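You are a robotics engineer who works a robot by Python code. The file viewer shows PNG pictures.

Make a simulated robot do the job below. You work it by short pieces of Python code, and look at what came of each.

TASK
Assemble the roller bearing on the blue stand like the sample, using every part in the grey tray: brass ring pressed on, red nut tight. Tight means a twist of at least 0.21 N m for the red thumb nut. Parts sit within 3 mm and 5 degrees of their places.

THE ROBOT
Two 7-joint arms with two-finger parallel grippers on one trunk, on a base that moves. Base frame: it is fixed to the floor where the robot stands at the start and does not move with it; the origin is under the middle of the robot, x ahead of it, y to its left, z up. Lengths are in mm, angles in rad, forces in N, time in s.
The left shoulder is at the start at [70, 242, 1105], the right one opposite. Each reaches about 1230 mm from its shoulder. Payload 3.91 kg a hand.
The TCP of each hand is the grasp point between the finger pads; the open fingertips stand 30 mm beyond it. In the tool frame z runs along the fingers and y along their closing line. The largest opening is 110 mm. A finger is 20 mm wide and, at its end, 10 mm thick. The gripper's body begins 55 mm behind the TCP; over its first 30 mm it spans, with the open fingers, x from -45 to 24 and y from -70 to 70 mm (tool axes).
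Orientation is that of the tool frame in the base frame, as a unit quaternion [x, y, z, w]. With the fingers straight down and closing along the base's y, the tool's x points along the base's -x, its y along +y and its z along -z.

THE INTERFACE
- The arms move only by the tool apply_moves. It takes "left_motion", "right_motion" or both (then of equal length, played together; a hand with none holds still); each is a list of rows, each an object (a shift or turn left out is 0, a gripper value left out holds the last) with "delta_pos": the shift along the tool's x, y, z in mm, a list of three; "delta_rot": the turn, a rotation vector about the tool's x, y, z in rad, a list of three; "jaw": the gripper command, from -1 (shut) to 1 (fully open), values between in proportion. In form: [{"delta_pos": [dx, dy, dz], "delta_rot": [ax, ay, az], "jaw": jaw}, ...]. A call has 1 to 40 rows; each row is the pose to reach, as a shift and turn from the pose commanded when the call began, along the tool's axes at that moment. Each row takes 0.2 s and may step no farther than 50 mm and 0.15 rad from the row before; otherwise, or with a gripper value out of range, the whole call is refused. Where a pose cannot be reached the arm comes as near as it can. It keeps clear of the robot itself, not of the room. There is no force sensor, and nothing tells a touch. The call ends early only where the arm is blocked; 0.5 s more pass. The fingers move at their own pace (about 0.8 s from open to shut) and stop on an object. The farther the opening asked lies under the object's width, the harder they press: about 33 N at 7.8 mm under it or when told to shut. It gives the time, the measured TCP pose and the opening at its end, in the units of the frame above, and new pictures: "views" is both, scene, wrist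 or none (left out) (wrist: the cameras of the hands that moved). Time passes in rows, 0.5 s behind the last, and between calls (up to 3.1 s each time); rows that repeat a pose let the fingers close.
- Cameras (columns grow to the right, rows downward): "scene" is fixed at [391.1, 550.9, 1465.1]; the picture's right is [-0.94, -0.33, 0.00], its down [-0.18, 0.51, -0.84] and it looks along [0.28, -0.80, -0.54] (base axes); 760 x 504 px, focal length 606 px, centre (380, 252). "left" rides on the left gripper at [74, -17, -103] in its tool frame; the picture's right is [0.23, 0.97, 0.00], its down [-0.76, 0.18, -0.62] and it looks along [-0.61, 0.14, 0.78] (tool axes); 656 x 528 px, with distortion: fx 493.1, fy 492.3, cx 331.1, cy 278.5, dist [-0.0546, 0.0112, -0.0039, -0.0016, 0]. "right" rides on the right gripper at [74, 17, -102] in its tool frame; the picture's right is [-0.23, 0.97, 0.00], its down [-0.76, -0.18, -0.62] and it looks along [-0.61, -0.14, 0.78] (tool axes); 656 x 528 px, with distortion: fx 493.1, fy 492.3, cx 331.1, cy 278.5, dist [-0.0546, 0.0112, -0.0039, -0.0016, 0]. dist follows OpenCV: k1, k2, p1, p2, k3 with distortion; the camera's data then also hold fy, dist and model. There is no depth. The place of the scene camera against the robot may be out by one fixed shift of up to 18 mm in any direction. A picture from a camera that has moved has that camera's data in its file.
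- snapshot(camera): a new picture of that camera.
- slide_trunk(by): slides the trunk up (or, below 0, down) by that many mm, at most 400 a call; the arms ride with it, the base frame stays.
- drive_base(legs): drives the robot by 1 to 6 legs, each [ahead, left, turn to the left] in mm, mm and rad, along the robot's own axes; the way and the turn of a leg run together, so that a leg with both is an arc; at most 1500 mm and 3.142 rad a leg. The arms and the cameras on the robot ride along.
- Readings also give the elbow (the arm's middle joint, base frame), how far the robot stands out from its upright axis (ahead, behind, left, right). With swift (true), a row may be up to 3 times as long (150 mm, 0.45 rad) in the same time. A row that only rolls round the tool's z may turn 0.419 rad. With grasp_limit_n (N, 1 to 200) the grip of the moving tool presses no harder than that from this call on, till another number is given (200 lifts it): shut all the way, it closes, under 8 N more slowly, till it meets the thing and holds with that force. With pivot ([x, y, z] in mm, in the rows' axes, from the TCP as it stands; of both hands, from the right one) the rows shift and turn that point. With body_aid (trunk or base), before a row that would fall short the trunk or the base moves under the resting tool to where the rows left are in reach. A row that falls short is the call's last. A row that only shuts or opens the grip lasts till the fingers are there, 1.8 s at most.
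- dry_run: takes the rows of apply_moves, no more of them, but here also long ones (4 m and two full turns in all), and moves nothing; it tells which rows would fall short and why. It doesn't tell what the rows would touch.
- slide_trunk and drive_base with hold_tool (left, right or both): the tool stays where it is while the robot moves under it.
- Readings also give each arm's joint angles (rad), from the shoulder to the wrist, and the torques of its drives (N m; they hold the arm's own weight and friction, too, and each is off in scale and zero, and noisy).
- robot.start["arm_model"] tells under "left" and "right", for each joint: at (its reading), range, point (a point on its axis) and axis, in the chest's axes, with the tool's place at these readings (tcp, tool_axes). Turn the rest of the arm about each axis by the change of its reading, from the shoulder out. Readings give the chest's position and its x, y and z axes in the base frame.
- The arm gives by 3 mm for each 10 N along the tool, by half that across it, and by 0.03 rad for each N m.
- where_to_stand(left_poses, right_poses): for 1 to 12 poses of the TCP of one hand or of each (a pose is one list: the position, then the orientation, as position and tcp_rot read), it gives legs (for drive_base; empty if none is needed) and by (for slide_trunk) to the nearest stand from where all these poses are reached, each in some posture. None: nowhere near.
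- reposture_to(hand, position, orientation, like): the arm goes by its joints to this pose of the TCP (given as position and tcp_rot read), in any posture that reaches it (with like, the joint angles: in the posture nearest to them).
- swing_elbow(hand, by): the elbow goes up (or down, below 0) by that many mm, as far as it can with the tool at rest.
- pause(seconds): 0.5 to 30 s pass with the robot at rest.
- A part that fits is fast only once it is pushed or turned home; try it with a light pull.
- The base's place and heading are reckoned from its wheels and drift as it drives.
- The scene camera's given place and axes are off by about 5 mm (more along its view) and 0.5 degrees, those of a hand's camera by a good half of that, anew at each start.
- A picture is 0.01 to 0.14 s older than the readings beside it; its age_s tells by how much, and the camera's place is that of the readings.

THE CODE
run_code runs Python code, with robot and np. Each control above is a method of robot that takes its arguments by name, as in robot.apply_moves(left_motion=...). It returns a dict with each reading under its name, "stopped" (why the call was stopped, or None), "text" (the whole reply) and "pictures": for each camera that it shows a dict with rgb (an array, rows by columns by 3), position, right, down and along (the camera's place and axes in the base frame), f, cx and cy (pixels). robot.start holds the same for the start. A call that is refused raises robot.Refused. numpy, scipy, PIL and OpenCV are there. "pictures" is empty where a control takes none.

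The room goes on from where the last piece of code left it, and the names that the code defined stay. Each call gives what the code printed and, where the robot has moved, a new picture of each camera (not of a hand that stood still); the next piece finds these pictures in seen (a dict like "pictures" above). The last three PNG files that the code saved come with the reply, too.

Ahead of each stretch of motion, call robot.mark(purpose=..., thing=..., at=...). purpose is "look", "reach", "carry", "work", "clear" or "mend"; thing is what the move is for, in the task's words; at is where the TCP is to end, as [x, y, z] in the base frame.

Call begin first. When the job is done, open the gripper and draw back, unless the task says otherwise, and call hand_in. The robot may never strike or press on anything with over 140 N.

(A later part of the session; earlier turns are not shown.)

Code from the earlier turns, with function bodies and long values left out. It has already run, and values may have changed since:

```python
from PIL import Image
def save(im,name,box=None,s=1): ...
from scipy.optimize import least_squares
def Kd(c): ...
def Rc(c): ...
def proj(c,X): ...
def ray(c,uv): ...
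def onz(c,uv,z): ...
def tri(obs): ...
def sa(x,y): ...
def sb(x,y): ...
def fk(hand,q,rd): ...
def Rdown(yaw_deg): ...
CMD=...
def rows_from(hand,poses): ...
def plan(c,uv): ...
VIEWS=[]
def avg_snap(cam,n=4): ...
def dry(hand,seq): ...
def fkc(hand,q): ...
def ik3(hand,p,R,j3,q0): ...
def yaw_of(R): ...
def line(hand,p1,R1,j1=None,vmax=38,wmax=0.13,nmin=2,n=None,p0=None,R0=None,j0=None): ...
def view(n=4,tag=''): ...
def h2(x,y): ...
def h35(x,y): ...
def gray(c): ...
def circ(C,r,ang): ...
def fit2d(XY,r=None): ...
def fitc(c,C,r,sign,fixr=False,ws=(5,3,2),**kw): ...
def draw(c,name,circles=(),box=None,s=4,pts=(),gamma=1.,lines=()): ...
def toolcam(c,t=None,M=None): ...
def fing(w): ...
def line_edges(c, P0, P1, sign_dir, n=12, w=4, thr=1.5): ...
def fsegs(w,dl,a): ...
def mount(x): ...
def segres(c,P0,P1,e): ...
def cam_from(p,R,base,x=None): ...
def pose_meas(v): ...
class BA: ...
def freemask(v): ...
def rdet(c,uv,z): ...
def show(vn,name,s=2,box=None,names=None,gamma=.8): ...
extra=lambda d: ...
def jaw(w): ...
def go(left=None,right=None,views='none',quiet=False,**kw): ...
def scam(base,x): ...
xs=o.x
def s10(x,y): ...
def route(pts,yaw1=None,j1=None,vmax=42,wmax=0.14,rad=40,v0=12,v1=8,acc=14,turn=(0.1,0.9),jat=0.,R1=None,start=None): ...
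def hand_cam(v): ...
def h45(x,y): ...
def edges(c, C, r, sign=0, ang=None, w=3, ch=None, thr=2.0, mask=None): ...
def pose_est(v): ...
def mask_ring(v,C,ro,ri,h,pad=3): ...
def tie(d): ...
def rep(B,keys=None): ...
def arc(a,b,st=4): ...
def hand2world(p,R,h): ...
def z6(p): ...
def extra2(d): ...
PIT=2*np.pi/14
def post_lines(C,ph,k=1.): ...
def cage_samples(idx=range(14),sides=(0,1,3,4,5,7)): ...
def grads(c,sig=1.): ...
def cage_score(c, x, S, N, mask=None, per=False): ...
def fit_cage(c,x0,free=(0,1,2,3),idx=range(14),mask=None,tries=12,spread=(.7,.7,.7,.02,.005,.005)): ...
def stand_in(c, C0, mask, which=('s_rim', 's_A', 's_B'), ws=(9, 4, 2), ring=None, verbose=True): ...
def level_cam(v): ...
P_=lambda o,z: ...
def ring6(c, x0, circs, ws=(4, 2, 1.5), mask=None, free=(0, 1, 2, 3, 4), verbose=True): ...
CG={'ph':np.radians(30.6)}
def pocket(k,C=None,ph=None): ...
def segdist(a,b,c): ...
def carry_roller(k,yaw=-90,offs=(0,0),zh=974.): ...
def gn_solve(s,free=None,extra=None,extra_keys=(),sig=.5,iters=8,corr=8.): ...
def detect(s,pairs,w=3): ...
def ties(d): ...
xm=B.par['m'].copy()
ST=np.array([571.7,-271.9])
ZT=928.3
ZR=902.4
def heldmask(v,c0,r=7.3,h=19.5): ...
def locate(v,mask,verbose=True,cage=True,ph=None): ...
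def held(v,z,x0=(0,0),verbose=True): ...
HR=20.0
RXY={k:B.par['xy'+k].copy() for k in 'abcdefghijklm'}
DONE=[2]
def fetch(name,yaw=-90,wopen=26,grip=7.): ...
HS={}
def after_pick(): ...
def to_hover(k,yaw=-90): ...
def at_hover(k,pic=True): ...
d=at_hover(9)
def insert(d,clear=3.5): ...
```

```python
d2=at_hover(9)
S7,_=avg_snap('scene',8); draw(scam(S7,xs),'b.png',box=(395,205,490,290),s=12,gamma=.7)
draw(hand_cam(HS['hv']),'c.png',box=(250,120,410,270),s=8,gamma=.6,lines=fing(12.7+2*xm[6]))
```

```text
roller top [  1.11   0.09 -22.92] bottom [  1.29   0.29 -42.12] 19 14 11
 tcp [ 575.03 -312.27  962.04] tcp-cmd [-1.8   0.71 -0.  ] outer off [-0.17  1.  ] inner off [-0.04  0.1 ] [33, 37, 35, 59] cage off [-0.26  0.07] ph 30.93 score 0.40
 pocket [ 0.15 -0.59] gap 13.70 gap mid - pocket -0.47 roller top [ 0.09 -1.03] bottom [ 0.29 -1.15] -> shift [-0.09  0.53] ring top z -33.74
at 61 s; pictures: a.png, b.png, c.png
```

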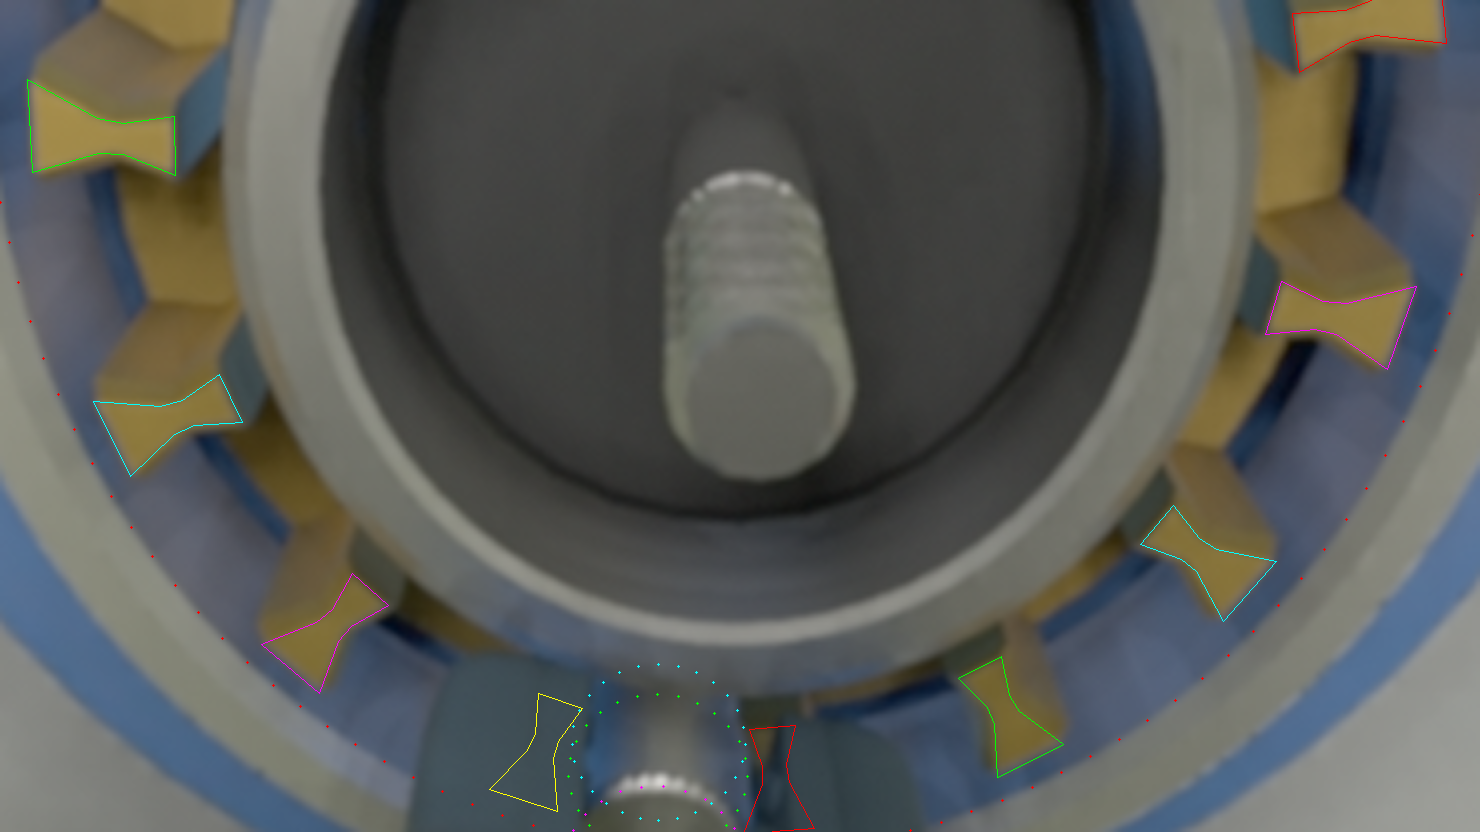

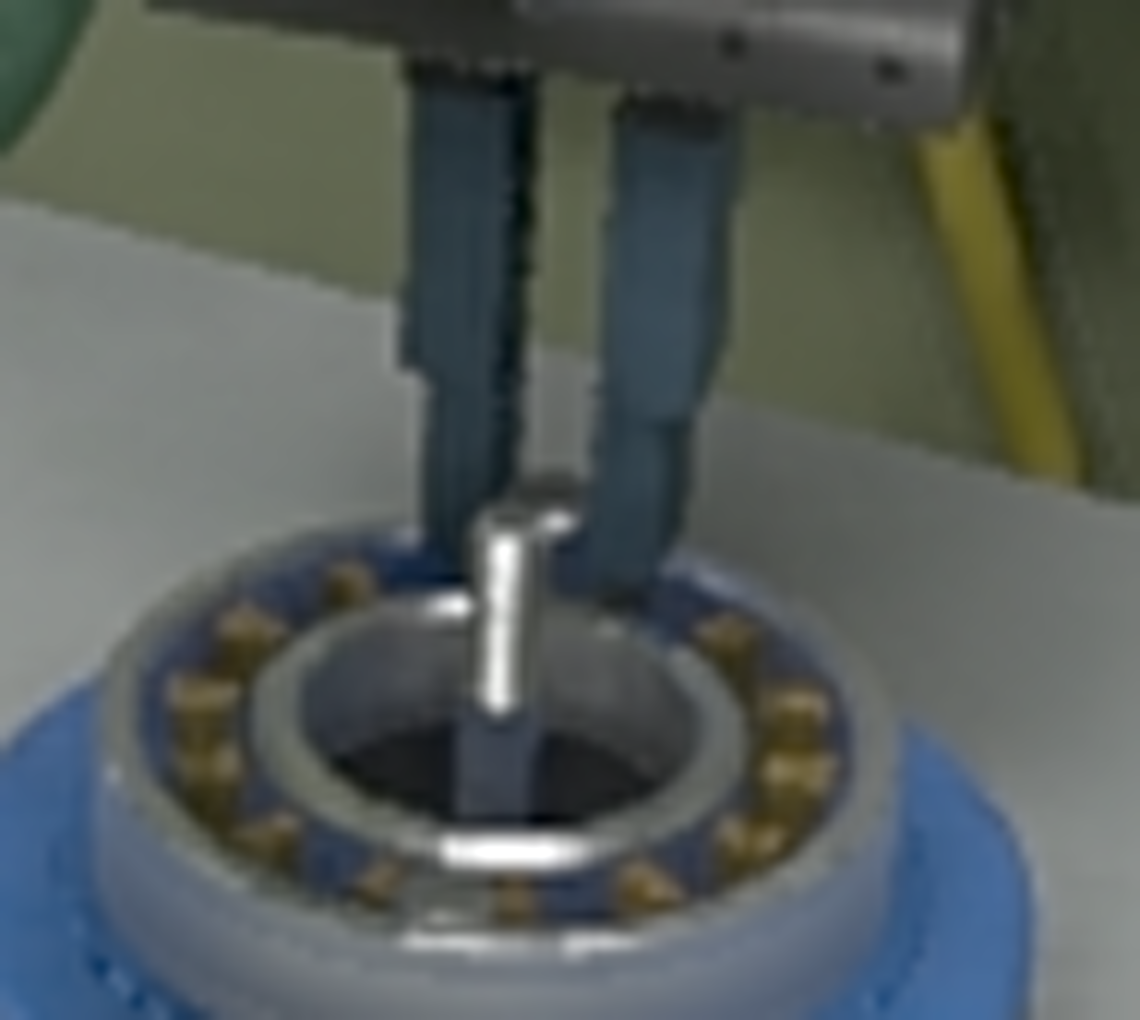

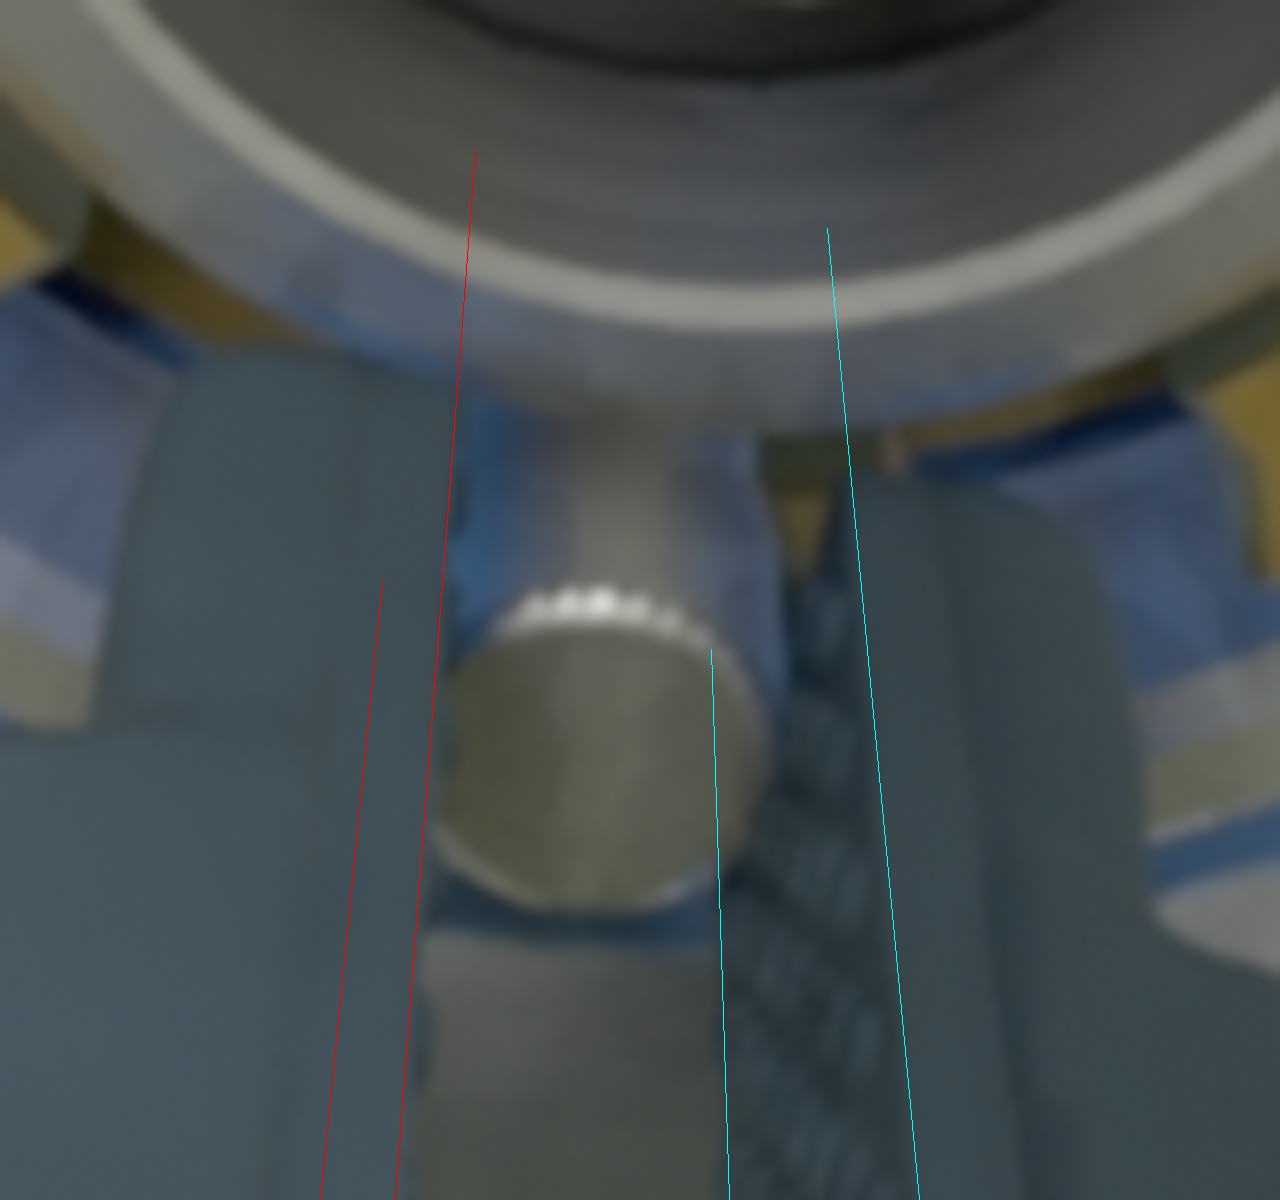

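```python
p0=CMD['left'][0].copy(); Rg=CMD['left'][1]; p1=p0+[0,-1.0,-2.5]
r=go([(p1,Rg,None)])
def release(w=26):
    p0=CMD['left'][0].copy(); Rg=CMD['left'][1]
    robot.mark(purpose='clear',thing='roller',at=(p0+[0,0,30]).tolist())
    return go([(p0,Rg,jaw(w)),(p0+[0,0,10],Rg,None),(p0+[0,0,30],Rg,None)])
r=release()
```

```text
t 61.4 pos [575.2, -312.6, 957.9] err [-1.63  1.39 -1.64] rot err mrad [ 5.7 -0.   0. ] w 12.7 
  q [1.623, -0.035, -1.522, 1.7, 1.618, -1.614, 0.166] tq [46.73, 0.6, 19.58, 1.28, 0.01, 0.53, -0.01] elb [610.3, 186.3, 1133.5]
t 62.7 pos [575.8, -311.6, 989.5] err [-1.03  2.39 -0.04] rot err mrad [7.1 1.4 0. ] w 26.6 
  q [1.656, -0.033, -1.496, 1.691, 1.655, -1.635, 0.161] tq [47.97, 2.22, 19.95, 0.35, 0.19, 0.07, 0.07] elb [605.4, 188.7, 1153.6]
at 63 s; pictures: scene, left
```

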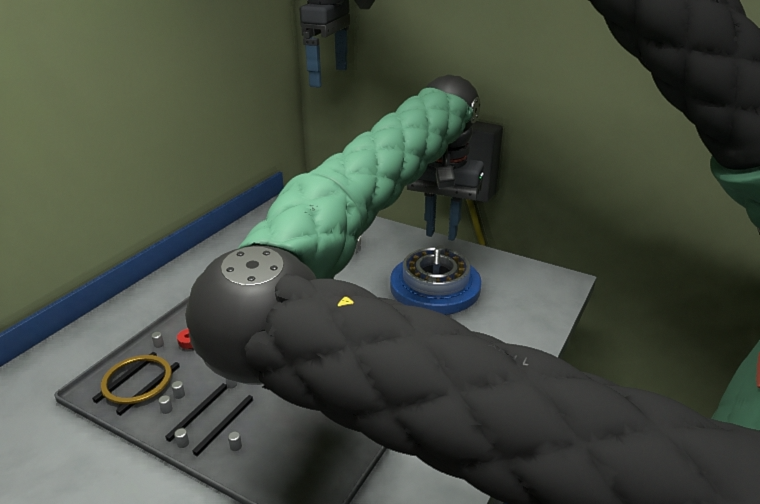

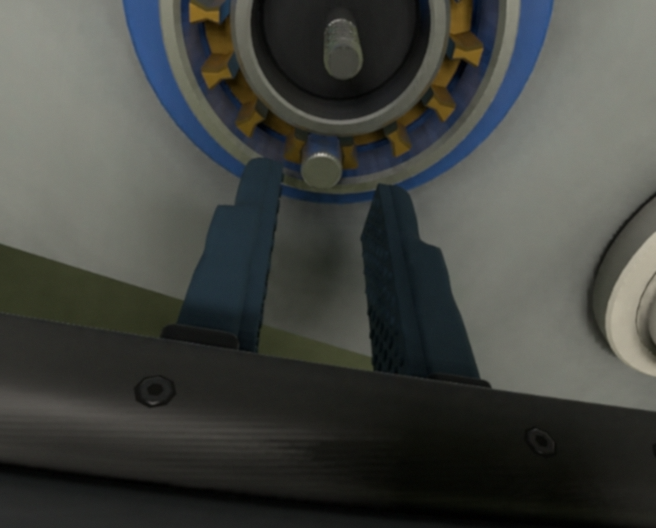

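```python
def seated(L,k,verbose=True):
    l=L['l']; cg=L['cage']; pk=pocket(k,cg,cg[3]); C=np.r_[pk,L['stand'][2]-2.6]
    az=np.degrees(np.arctan2(*(pk-l['position'][:2])[::-1]))
    for w in (5,3,2):
        e1,_=edges(l,C-[0,0,.2],6.55,-1,ang=arc(az-70,az+70,7),w=w,thr=1.5)
        e2,_=edges(l,C-[0,0,.9],7.05,-1,ang=arc(az+140,az+225,7),w=w,thr=3)
        f=lambda y:np.r_[np.linalg.norm(onz(l,e1,C[2]-.2)[:,:2]-y,axis=1)-6.55 if len(e1) else [],np.linalg.norm(onz(l,e2,C[2]-.9)[:,:2]-y,axis=1)-7.05 if len(e2) else [],(y-pk)*.1]
        C[:2]=least_squares(f,C[:2],loss='cauchy',f_scale=.15).x
    if verbose: print(' roller',k,'offset from pocket',C[:2]-pk,len(e1),len(e2))
    return C
def check(k,pic=True):
    v=view(6,'after%d'%k); L=locate(v,freemask(v)); C=seated(L,k); HS['L2']=L
    if L['score']>.2: CG['ph']=L['cage'][3]
    if pic: draw(L['l'],'a.png',[(np.r_[pocket(k,L['cage'],L['cage'][3]),C[2]],6.3)],box=(lambda q:(q[0]-170,q[1]-140,q[0]+170,q[1]+150))(proj(L['l'],L['stand'])[0]),s=4,gamma=.6)
    return L
L=check(9)
```

```text
tcp [ 575.87 -312.48  989.96] tcp-cmd [-0.96  1.5   0.42] outer off [-0.02 -0.6 ] inner off [-0.02  0.14] [39, 40, 39, 54] cage off [-0.26 -0.74] ph 30.75 score 0.46
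 roller 9 offset from pocket [-0.25  2.76] 3 1
at 63 s; pictures: a.png
```

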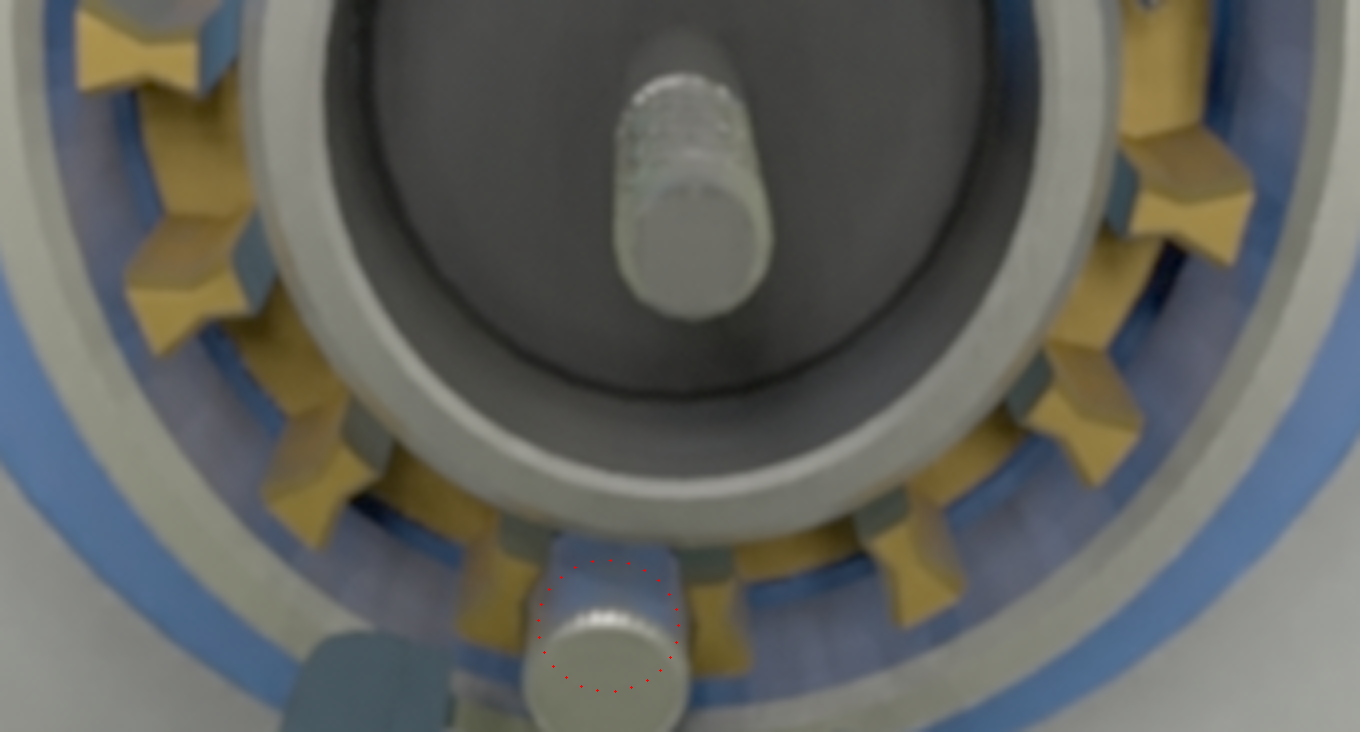

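```python
v=VIEWS[-1]; l=L['l']; pk=pocket(9,L['cage'],L['cage'][3]); zt=L['stand'][2]; print(pk,zt)
for dz in (0,3,6,9):
    X=onz(l,(321.3,169),zt+dz)[0]; print(dz,fitc(l,X,6.5,-1,ws=(3,2),ang=np.linspace(0,6.28,40))[:2])
draw(l,'a.png',box=(260,110,390,220),s=11,gamma=.6)
S7,_=avg_snap('scene',8); draw(scam(S7,xs),'b.png',box=(395,215,490,290),s=13,gamma=.7)
```

```text
[-0.8 -1.2] -61.65755900171166
0 (array([  0.39,  -5.36, -61.66]), np.float64(6.99265257198736))
3 (array([  0.1 ,  -3.93, -58.66]), np.float64(6.863493468851205))
6 (array([ -0.31,  -2.65, -55.66]), np.float64(6.835352218247397))
9 (array([ -0.8 ,  -1.41, -52.66]), np.float64(6.866723284237548))
at 63 s; pictures: a.png, b.png
```

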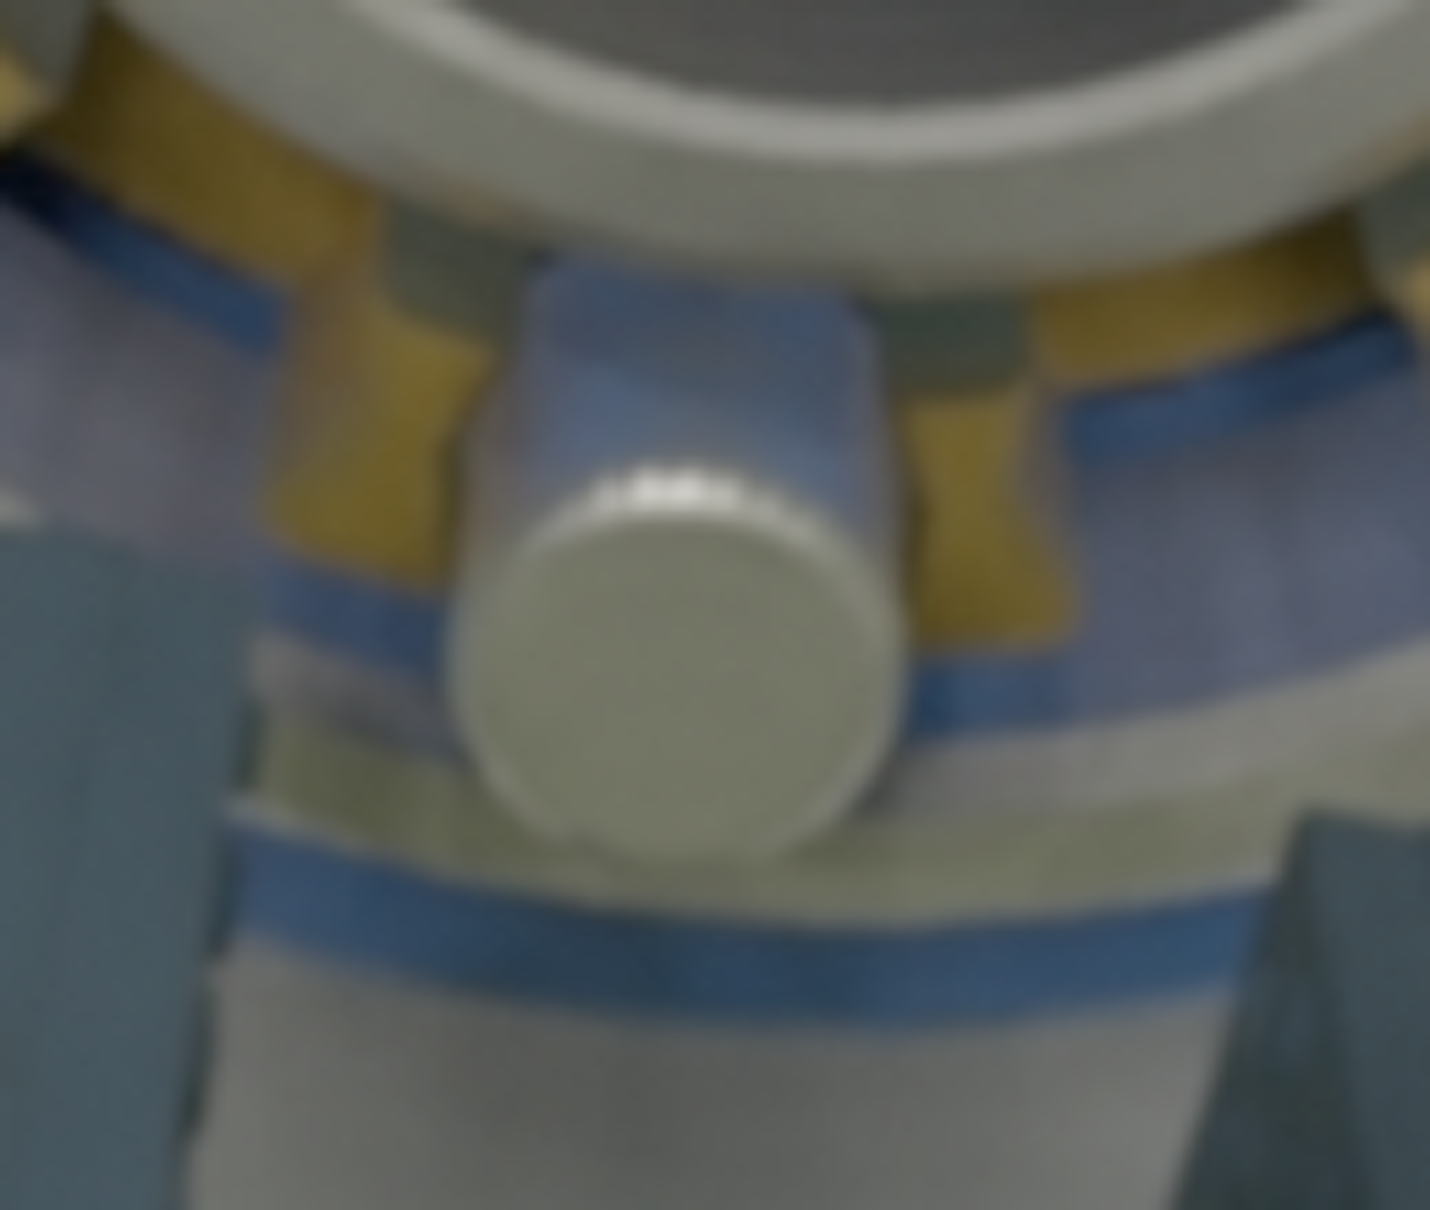

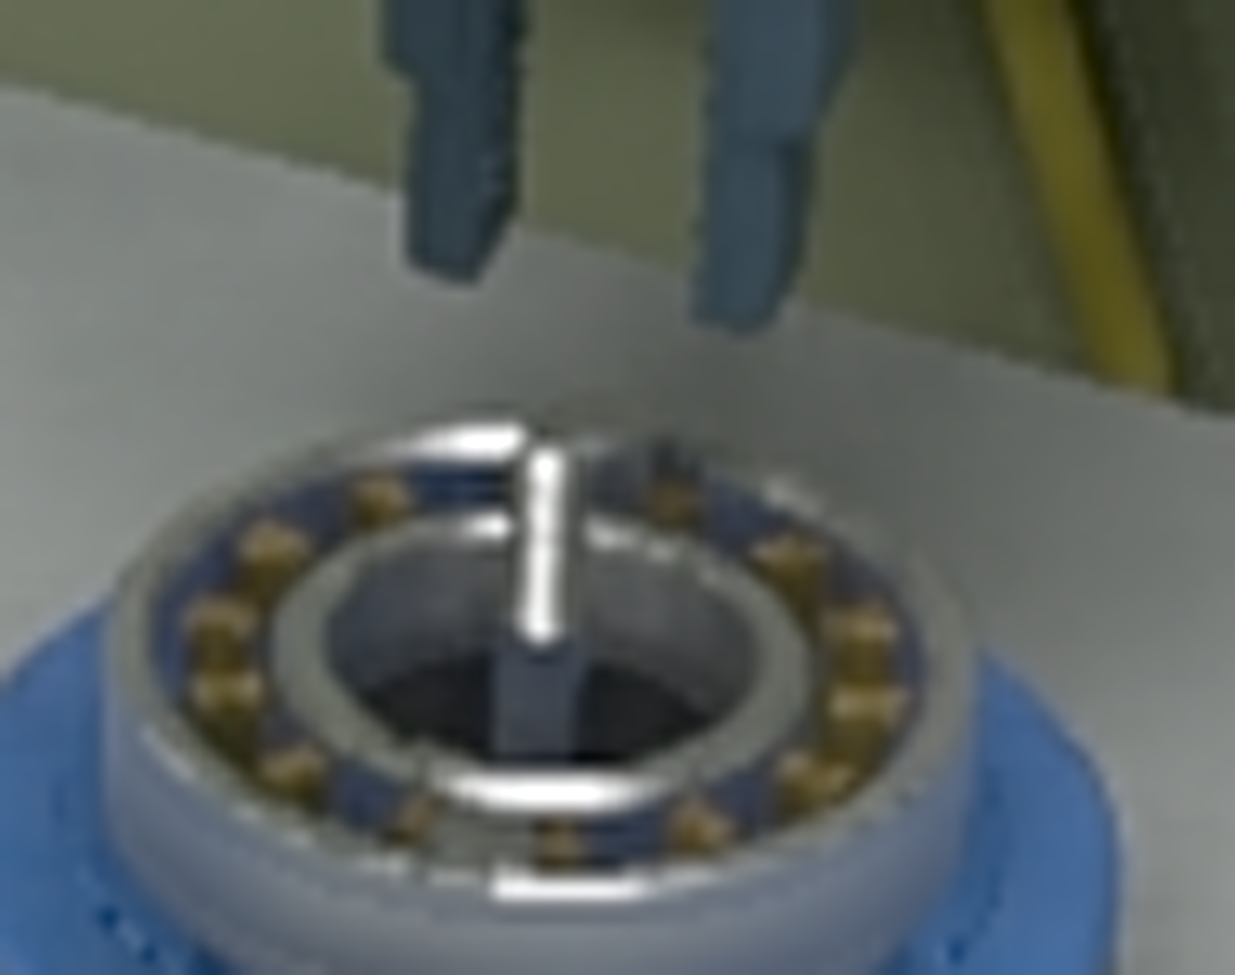

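```python
p0=CMD['left'][0].copy(); Rg=CMD['left'][1]
robot.mark(purpose='mend',thing='roller',at=(p0+[-.6,-1.2,-31]).tolist())
path=[(p0+[-.6,-1.2,-z],Rg,jaw(2)) for z in (5,12,18,22,25,27.5,29.5,30.8)]
r=go(path)
```

```text
t 64.5 pos [573.9, -316.4, 959.9] err [-2.33 -1.21  1.16] rot err mrad [ 1.4  1.4 -2.8] w 0.0 
  q [1.623, -0.037, -1.522, 1.696, 1.62, -1.611, 0.166] tq [45.99, -0.37, 18.3, 1.01, 0.12, 0.32, 0.04] elb [606.2, 184.2, 1135.7]
at 65 s; pictures: scene, left
```

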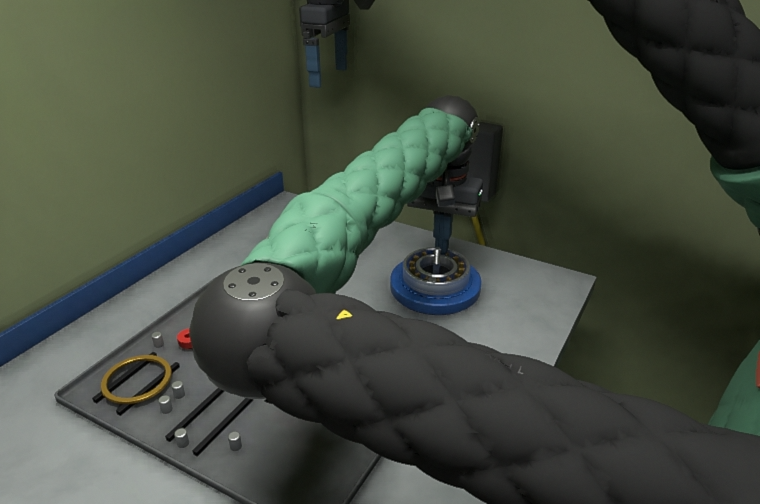

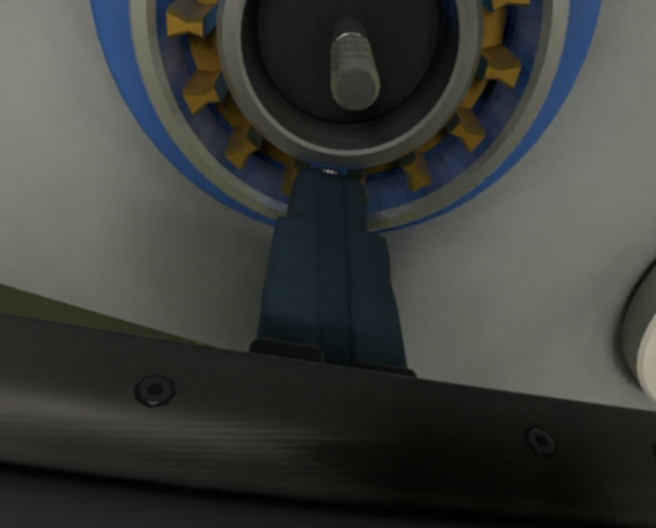

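```python
v=view(8,'pushed9'); L=locate(v,freemask(v)); pk=pocket(9,L['cage'],L['cage'][3]); zt=L['stand'][2]; print(pk,zt)
draw(L['l'],'a.png',[(np.r_[pk,zt-2.6-.45],6.7),(np.r_[pk,zt+1.5-.45],6.7)],box=(270,135,390,215),s=12,gamma=.5)
```

```text
tcp [ 574.7  -315.32  959.26] tcp-cmd [-1.53 -0.14  0.52] outer off [-0.05 -0.53] inner off [-0.05  0.17] [36, 41, 37, 56] cage off [-0.22 -0.76] ph 30.60 score 0.38
[0.29 1.61] -30.957782061569198
at 65 s; pictures: a.png
```

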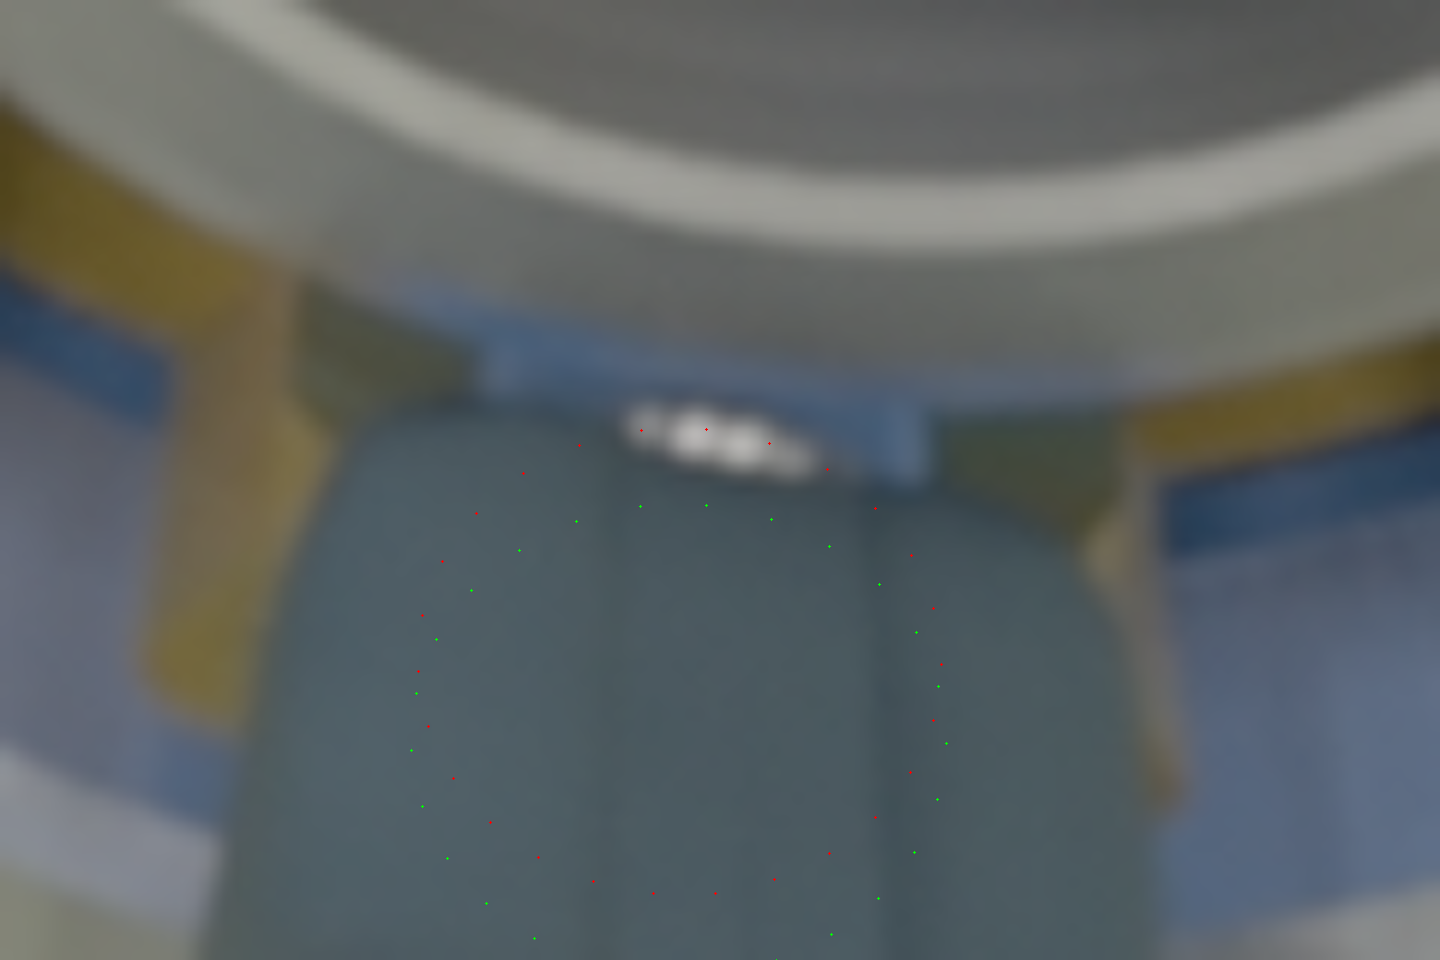

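```python
DONE.append(9)
def at_hover(k,pic=True):
    v=view(8,'hover%d'%k); Ct,Cb,E=held(v,HS['z'],x0=HS['Ct'][:2],verbose=False); m=heldmask(v,Ct); L=locate(v,m)
    cg=L['cage'].copy()
    if L['score']<.17 or np.linalg.norm(cg[:2]-L['stand'][:2]-CG.get('off',0))>.9 or abs(cg[3]-CG['ph'])>np.radians(1.2):
        print(' (cage fit doubtful, using last)'); cg[:2]=L['stand'][:2]+CG['off']; cg[3]=CG['ph']
    pk=pocket(k,cg,cg[3]); a=cg[3]+(k+.5)*PIT; er=np.array([np.cos(a),np.sin(a)])
    inner=L['stand'][:2]+CG['inner']
    mid=((L['outer']@er+48.49)+(inner@er+33.9))/2; gap=(L['outer']-inner)@er+14.6
    tg=pk+er*(mid-pk@er)*.6
    t=hand2world(np.zeros(3),L['R'],Ct); rb=hand2world(np.zeros(3),L['R'],Ct+[-.95,0,0])[:2]; b=hand2world(np.zeros(3),L['R'],Cb)
    d=tg-rb; print(' gap %.2f'%gap,'gap mid - pocket %.2f'%(mid-pk@er),'roller top',Ct[:2],'bottom-top',(Cb-Ct)[:2],[len(e) for e in E],'-> shift',d,'ring top z %.2f'%L['stand'][2])
    HS.update(L=L,d=d,k=k,hv=v,er=er)
    if pic:
        A=draw(L['l'],None,[(np.r_[L['outer'],L['stand'][2]-1.65],48.49),(np.r_[pk,cg[2]],7),(b,7.0),(t-[0,0,.2],6.55)],lines=post_lines(cg[:3],cg[3]),box=(lambda q:(q[0]-190,q[1]-130,q[0]+190,q[1]+170))(proj(L['l'],L['stand'])[0]),s=3.2,gamma=.6)
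        Image.fromarray(A).save('a.png')
    return d
CG.update(off=np.array([-.23,-.75]),inner=np.array([-.03,.15]),ph=np.radians(30.65))
BIAS=np.array([.9,-.5,0])
def to_hover(k,yaw=-90):
    off=(Rdown(yaw)*Rdown(0).inv()).apply(HS['Ct']+[-.95,0,0])[:2]-CG['off']*.7
    return carry_roller(k,yaw,offs=off,zh=ZT+3-HS['z']+HR)
def fetch(name,yaw=-90,wopen=26,grip=6.):
    xy=RXY[name]+np.array([.9 if RXY[name][0]<720 else .3,-.5]); z=ZR+30-grip+.3; p0=CMD['left'][0]
    robot.mark(purpose='reach',thing='roller',at=[xy[0],xy[1],z])
    pts=[[xy[0],xy[1],975],[xy[0],xy[1],z]]
    if segdist(p0,xy,ST)<42 and p0[2]<998: pts=[[p0[0],p0[1],1010]]+[[xy[0],xy[1],985],[xy[0],xy[1],z]]
    path=route(pts,yaw1=yaw,j1=jaw(wopen),jat=8,vmax=46,rad=18,v0=14,v1=3.5,acc=11,turn=(.1,.7))
    path+=[(path[-1][0],path[-1][1],jaw(8.5))]
    return go(path)
r=fetch('l')
```

```text
t 68.0 pos [693.8, -91.5, 927.2] err [-2.62  2.72  0.5 ] rot err mrad [5.7 2.8 0. ] w 12.8 
  q [1.583, 0.361, -1.539, 1.817, 1.583, -1.606, -0.115] tq [50.81, -0.08, 19.31, 1.57, 0.14, -0.05, 0.07] elb [587.3, 397.6, 1107.7]
at 68 s; pictures: scene, left
```

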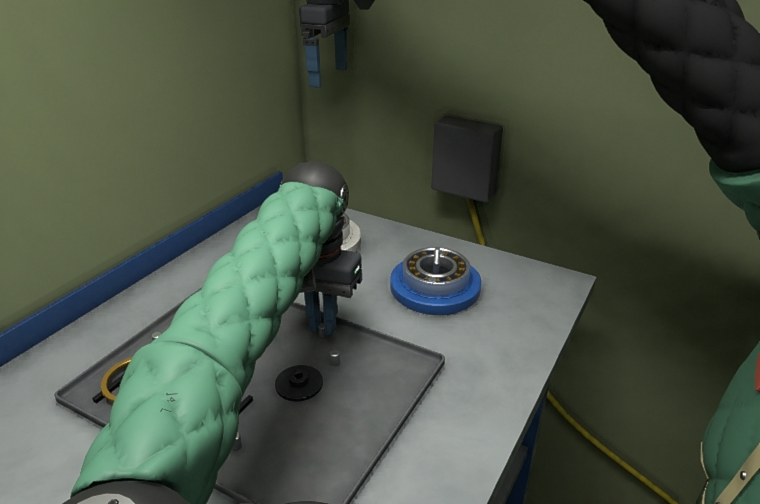

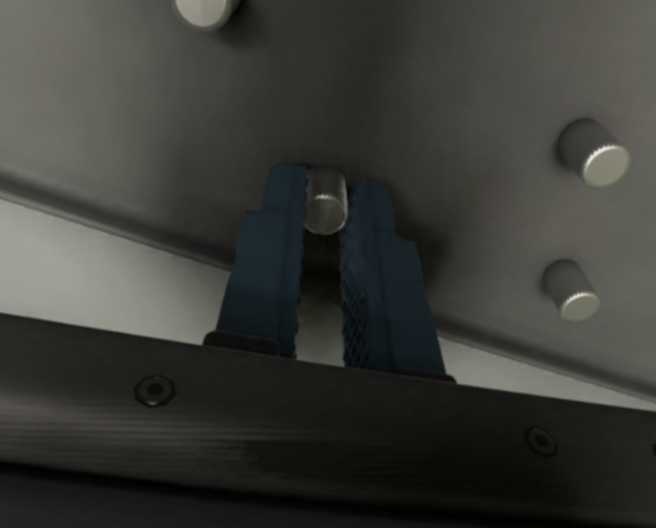

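```python
after_pick(); print(pose_est(VIEWS[-1])[0]-CMD['left'][0],pose_meas(VIEWS[-1])[2]-CMD['left'][0]); r=to_hover(12)
```

```text
roller top [  2.14   0.21 -24.24] bottom [  1.3   -0.03 -43.44] 19 13 19
 opening 12.8 z in hand -24.24
[-1.35  1.23 -0.06] [-1.44  0.98 -0.67]
t 70.1 pos [613.2, -277.3, 976.0] err [0.17 0.12 0.46] rot err mrad [-1.4  1.4  0. ] w 12.8 
  q [1.639, 0.037, -1.506, 1.698, 1.637, -1.628, 0.093] tq [49.11, 1.32, 20.44, 0.76, -0.01, 0.14, 0.04] elb [607.8, 226.3, 1142.2]
at 70 s; pictures: scene, left
```

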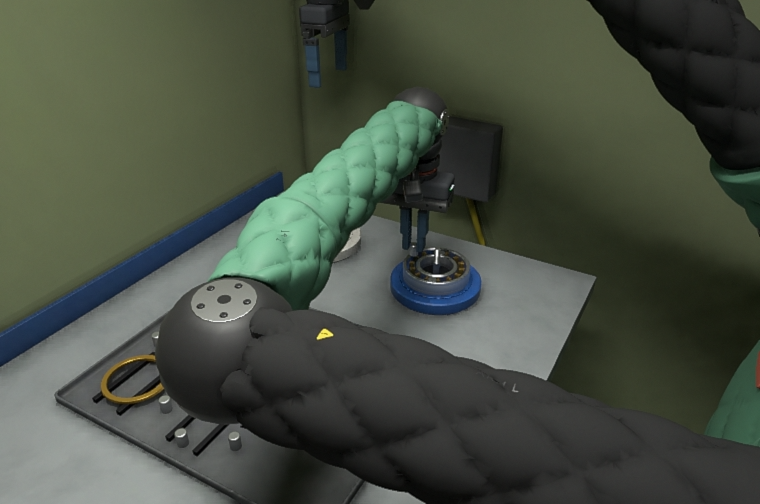

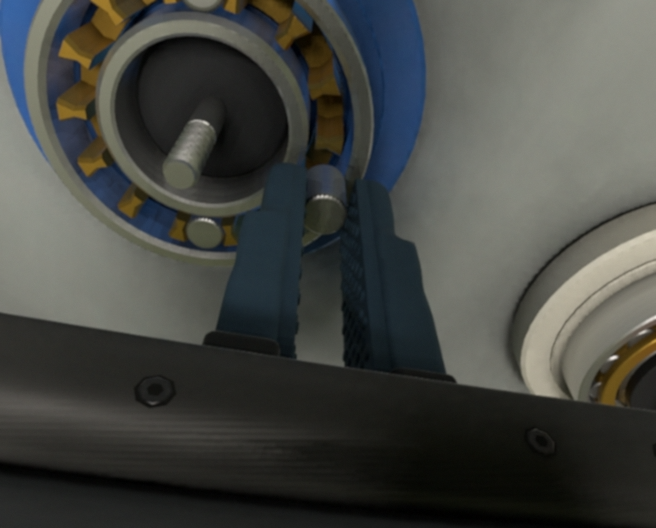

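```python
d=at_hover(12)
```

```text
tcp [ 612.82 -276.84  978.78] tcp-cmd [-0.21  0.58  3.24] outer off [-0.03 -0.52] inner off [-0.09  0.23] [23, 50, 39, 74] cage off [-0.42 -0.75] ph 30.76 score 0.55
 gap 14.69 gap mid - pocket 0.30 roller top [2.16 0.06] bottom-top [-0.75 -0.14] [18, 13, 22] -> shift [-0.58 -0.21] ring top z -50.48
at 70 s; pictures: a.png
```

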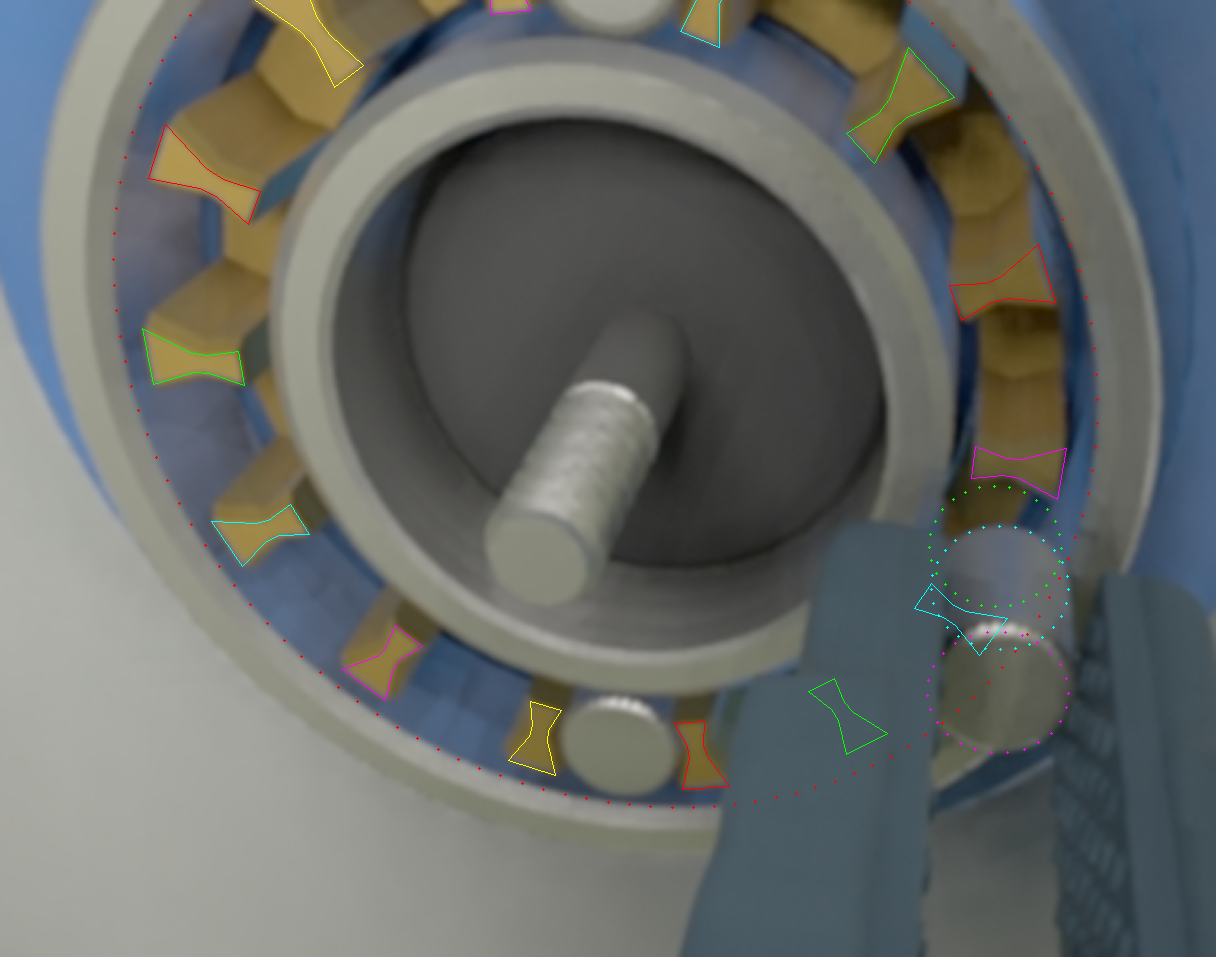

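```python
for v in VIEWS[-8:]:
    print(v['tag'],'read-cmd',v['p']-v['cmd'][0],'cam-cmd',pose_meas(v)[2]-v['cmd'][0],v['rd']['trunk travel left (down, up)'],v['rd']['chest position'],v['rd']['chest axes'][0])
```

```text
V25 after k2 read-cmd [-1.36  2.45  0.4 ] cam-cmd [-0.97 -0.49 -0.05] [-550.0, 390.0] [11.5, -2.0, 1104.4] [0.9999, 0.0, -0.0102]
picked read-cmd [-1.68  1.06 -0.6 ] cam-cmd [-0.7  -0.47 -0.53] [-550.0, 390.0] [12.0, 0.1, 1104.8] [0.9999, 0.0, -0.0106]
hover9 read-cmd [-0.97  1.58 -1.32] cam-cmd [-2.04 -0.26 -0.81] [-550.0, 390.0] [11.4, -2.9, 1104.7] [0.9999, -0.0003, -0.0105]
hover9 read-cmd [-2.23  0.59 -0.74] cam-cmd [-1.59  0.85 -0.08] [-550.0, 390.0] [11.6, -2.6, 1104.7] [0.9999, 0.0001, -0.0106]
after9 read-cmd [-1.03  2.39 -0.04] cam-cmd [-1.12  1.81 -1.22] [-550.0, 390.0] [11.2, -2.7, 1104.3] [0.9999, 0.0, -0.0103]
pushed9 read-cmd [-2.33 -1.21  1.16] cam-cmd [-2.17 -1.6  -0.39] [-550.0, 390.0] [11.5, -2.7, 1104.4] [0.9999, 0.0, -0.0105]
picked read-cmd [-2.62  2.72  0.5 ] cam-cmd [-1.44  0.98 -0.67] [-550.0, 390.0] [12.1, -1.7, 1099.9] [0.9999, 0.0, -0.0109]
hover12 read-cmd [0.17 0.12 0.46] cam-cmd [-0.77  0.77  2.47] [-550.0, 390.0] [10.2, -2.3, 1104.0] [0.9999, 0.0, -0.0108]
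at 70 s; pictures: none, as the robot has not moved
```

```python
def put(d,clear=1.1):
    p0=CMD['left'][0].copy(); Rg=CMD['left'][1]; e=HS['L']['tcp'][2]-p0[2]
    z=ZT+30+clear-np.clip(e,-1,1)*.6; D=p0[2]-z; d=np.r_[d,0]
    r=go([(p0+d+[0,0,-D*a],Rg,None) for a in (.1,.38,.72,1)])
    return r
r=put(d); v=view(3,'in12'); L=locate(v,heldmask(v,HS['Ct']),cage=False)
r=release()
```

```text
t 71.2 pos [611.7, -275.5, 957.6] err [-0.76  2.13 -1.2 ] rot err mrad [0. 0. 0.] w 12.8 
  q [1.62, 0.038, -1.52, 1.705, 1.616, -1.614, 0.098] tq [48.94, 0.69, 19.15, 2.02, 0.4, -0.1, 0.07] elb [611.0, 227.4, 1131.9]
 tcp [ 611.73 -276.8   960.31] tcp-cmd [-0.73  0.82  1.51] outer off [-0.06 -0.53] inner off [-0.31  0.13] [18, 51, 37, 68] 
t 72.5 pos [611.4, -277.6, 989.1] err [-1.06  0.03  0.3 ] rot err mrad [ 0.   0.  -1.4] w 26.3 
  q [1.646, 0.035, -1.489, 1.695, 1.646, -1.644, 0.093] tq [48.33, 1.7, 19.07, 0.85, 0.13, 0.03, -0.01] elb [610.1, 223.8, 1147.3]
at 73 s; pictures: scene, left
```

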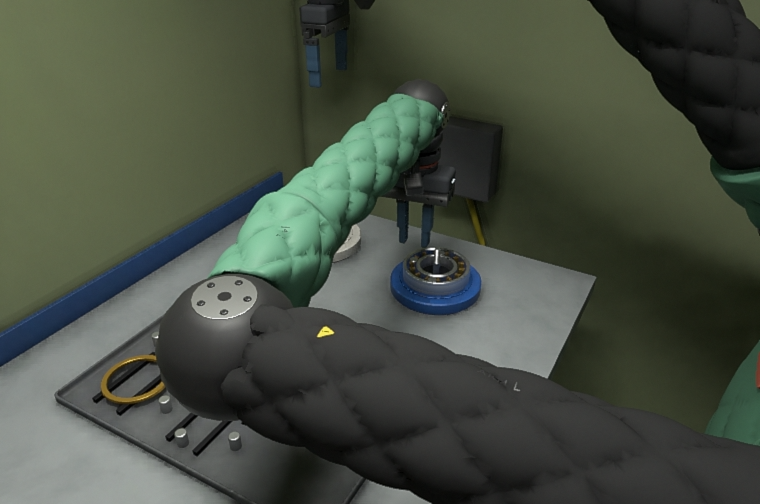

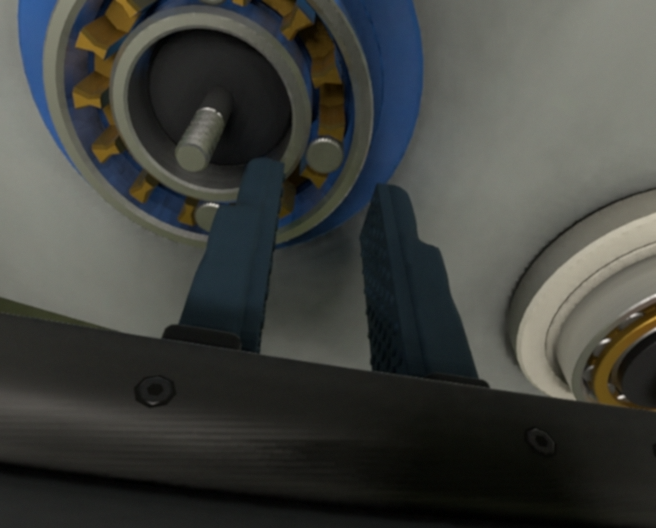

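```python
def check(k,pic=True):
    v=view(6,'after%d'%k); L=locate(v,freemask(v)); HS['L2']=L
    if L['score']>.25 and abs(L['cage'][3]-CG['ph'])<.06: CG['ph']=L['cage'][3]; CG['off']=L['cage'][:2]-L['stand'][:2]
    L['cage']=np.r_[L['stand'][:2]+CG['off'],L['cage'][2],CG['ph']]
    C=seated(L,k); pk=pocket(k,L['cage'],L['cage'][3])
    if pic: draw(L['l'],'a.png',[(np.r_[pk,C[2]-.2],6.55)],box=(lambda q:(q[0]-150,q[1]-110,q[0]+150,q[1]+110))(proj(L['l'],np.r_[pk*.6+L['stand'][:2]*.4,C[2]])[0]),s=4,gamma=.6)
    return L
L=check(12)
```

```text
tcp [ 612.07 -277.1   989.63] tcp-cmd [-0.39  0.52  0.83] outer off [-0.01 -0.61] inner off [-0.26  0.07] [35, 54, 50, 71] cage off [-0.48 -0.71] ph 30.82 score 0.57
 roller 12 offset from pocket [-0.14 -0.08] 20 13
at 73 s; pictures: a.png
```

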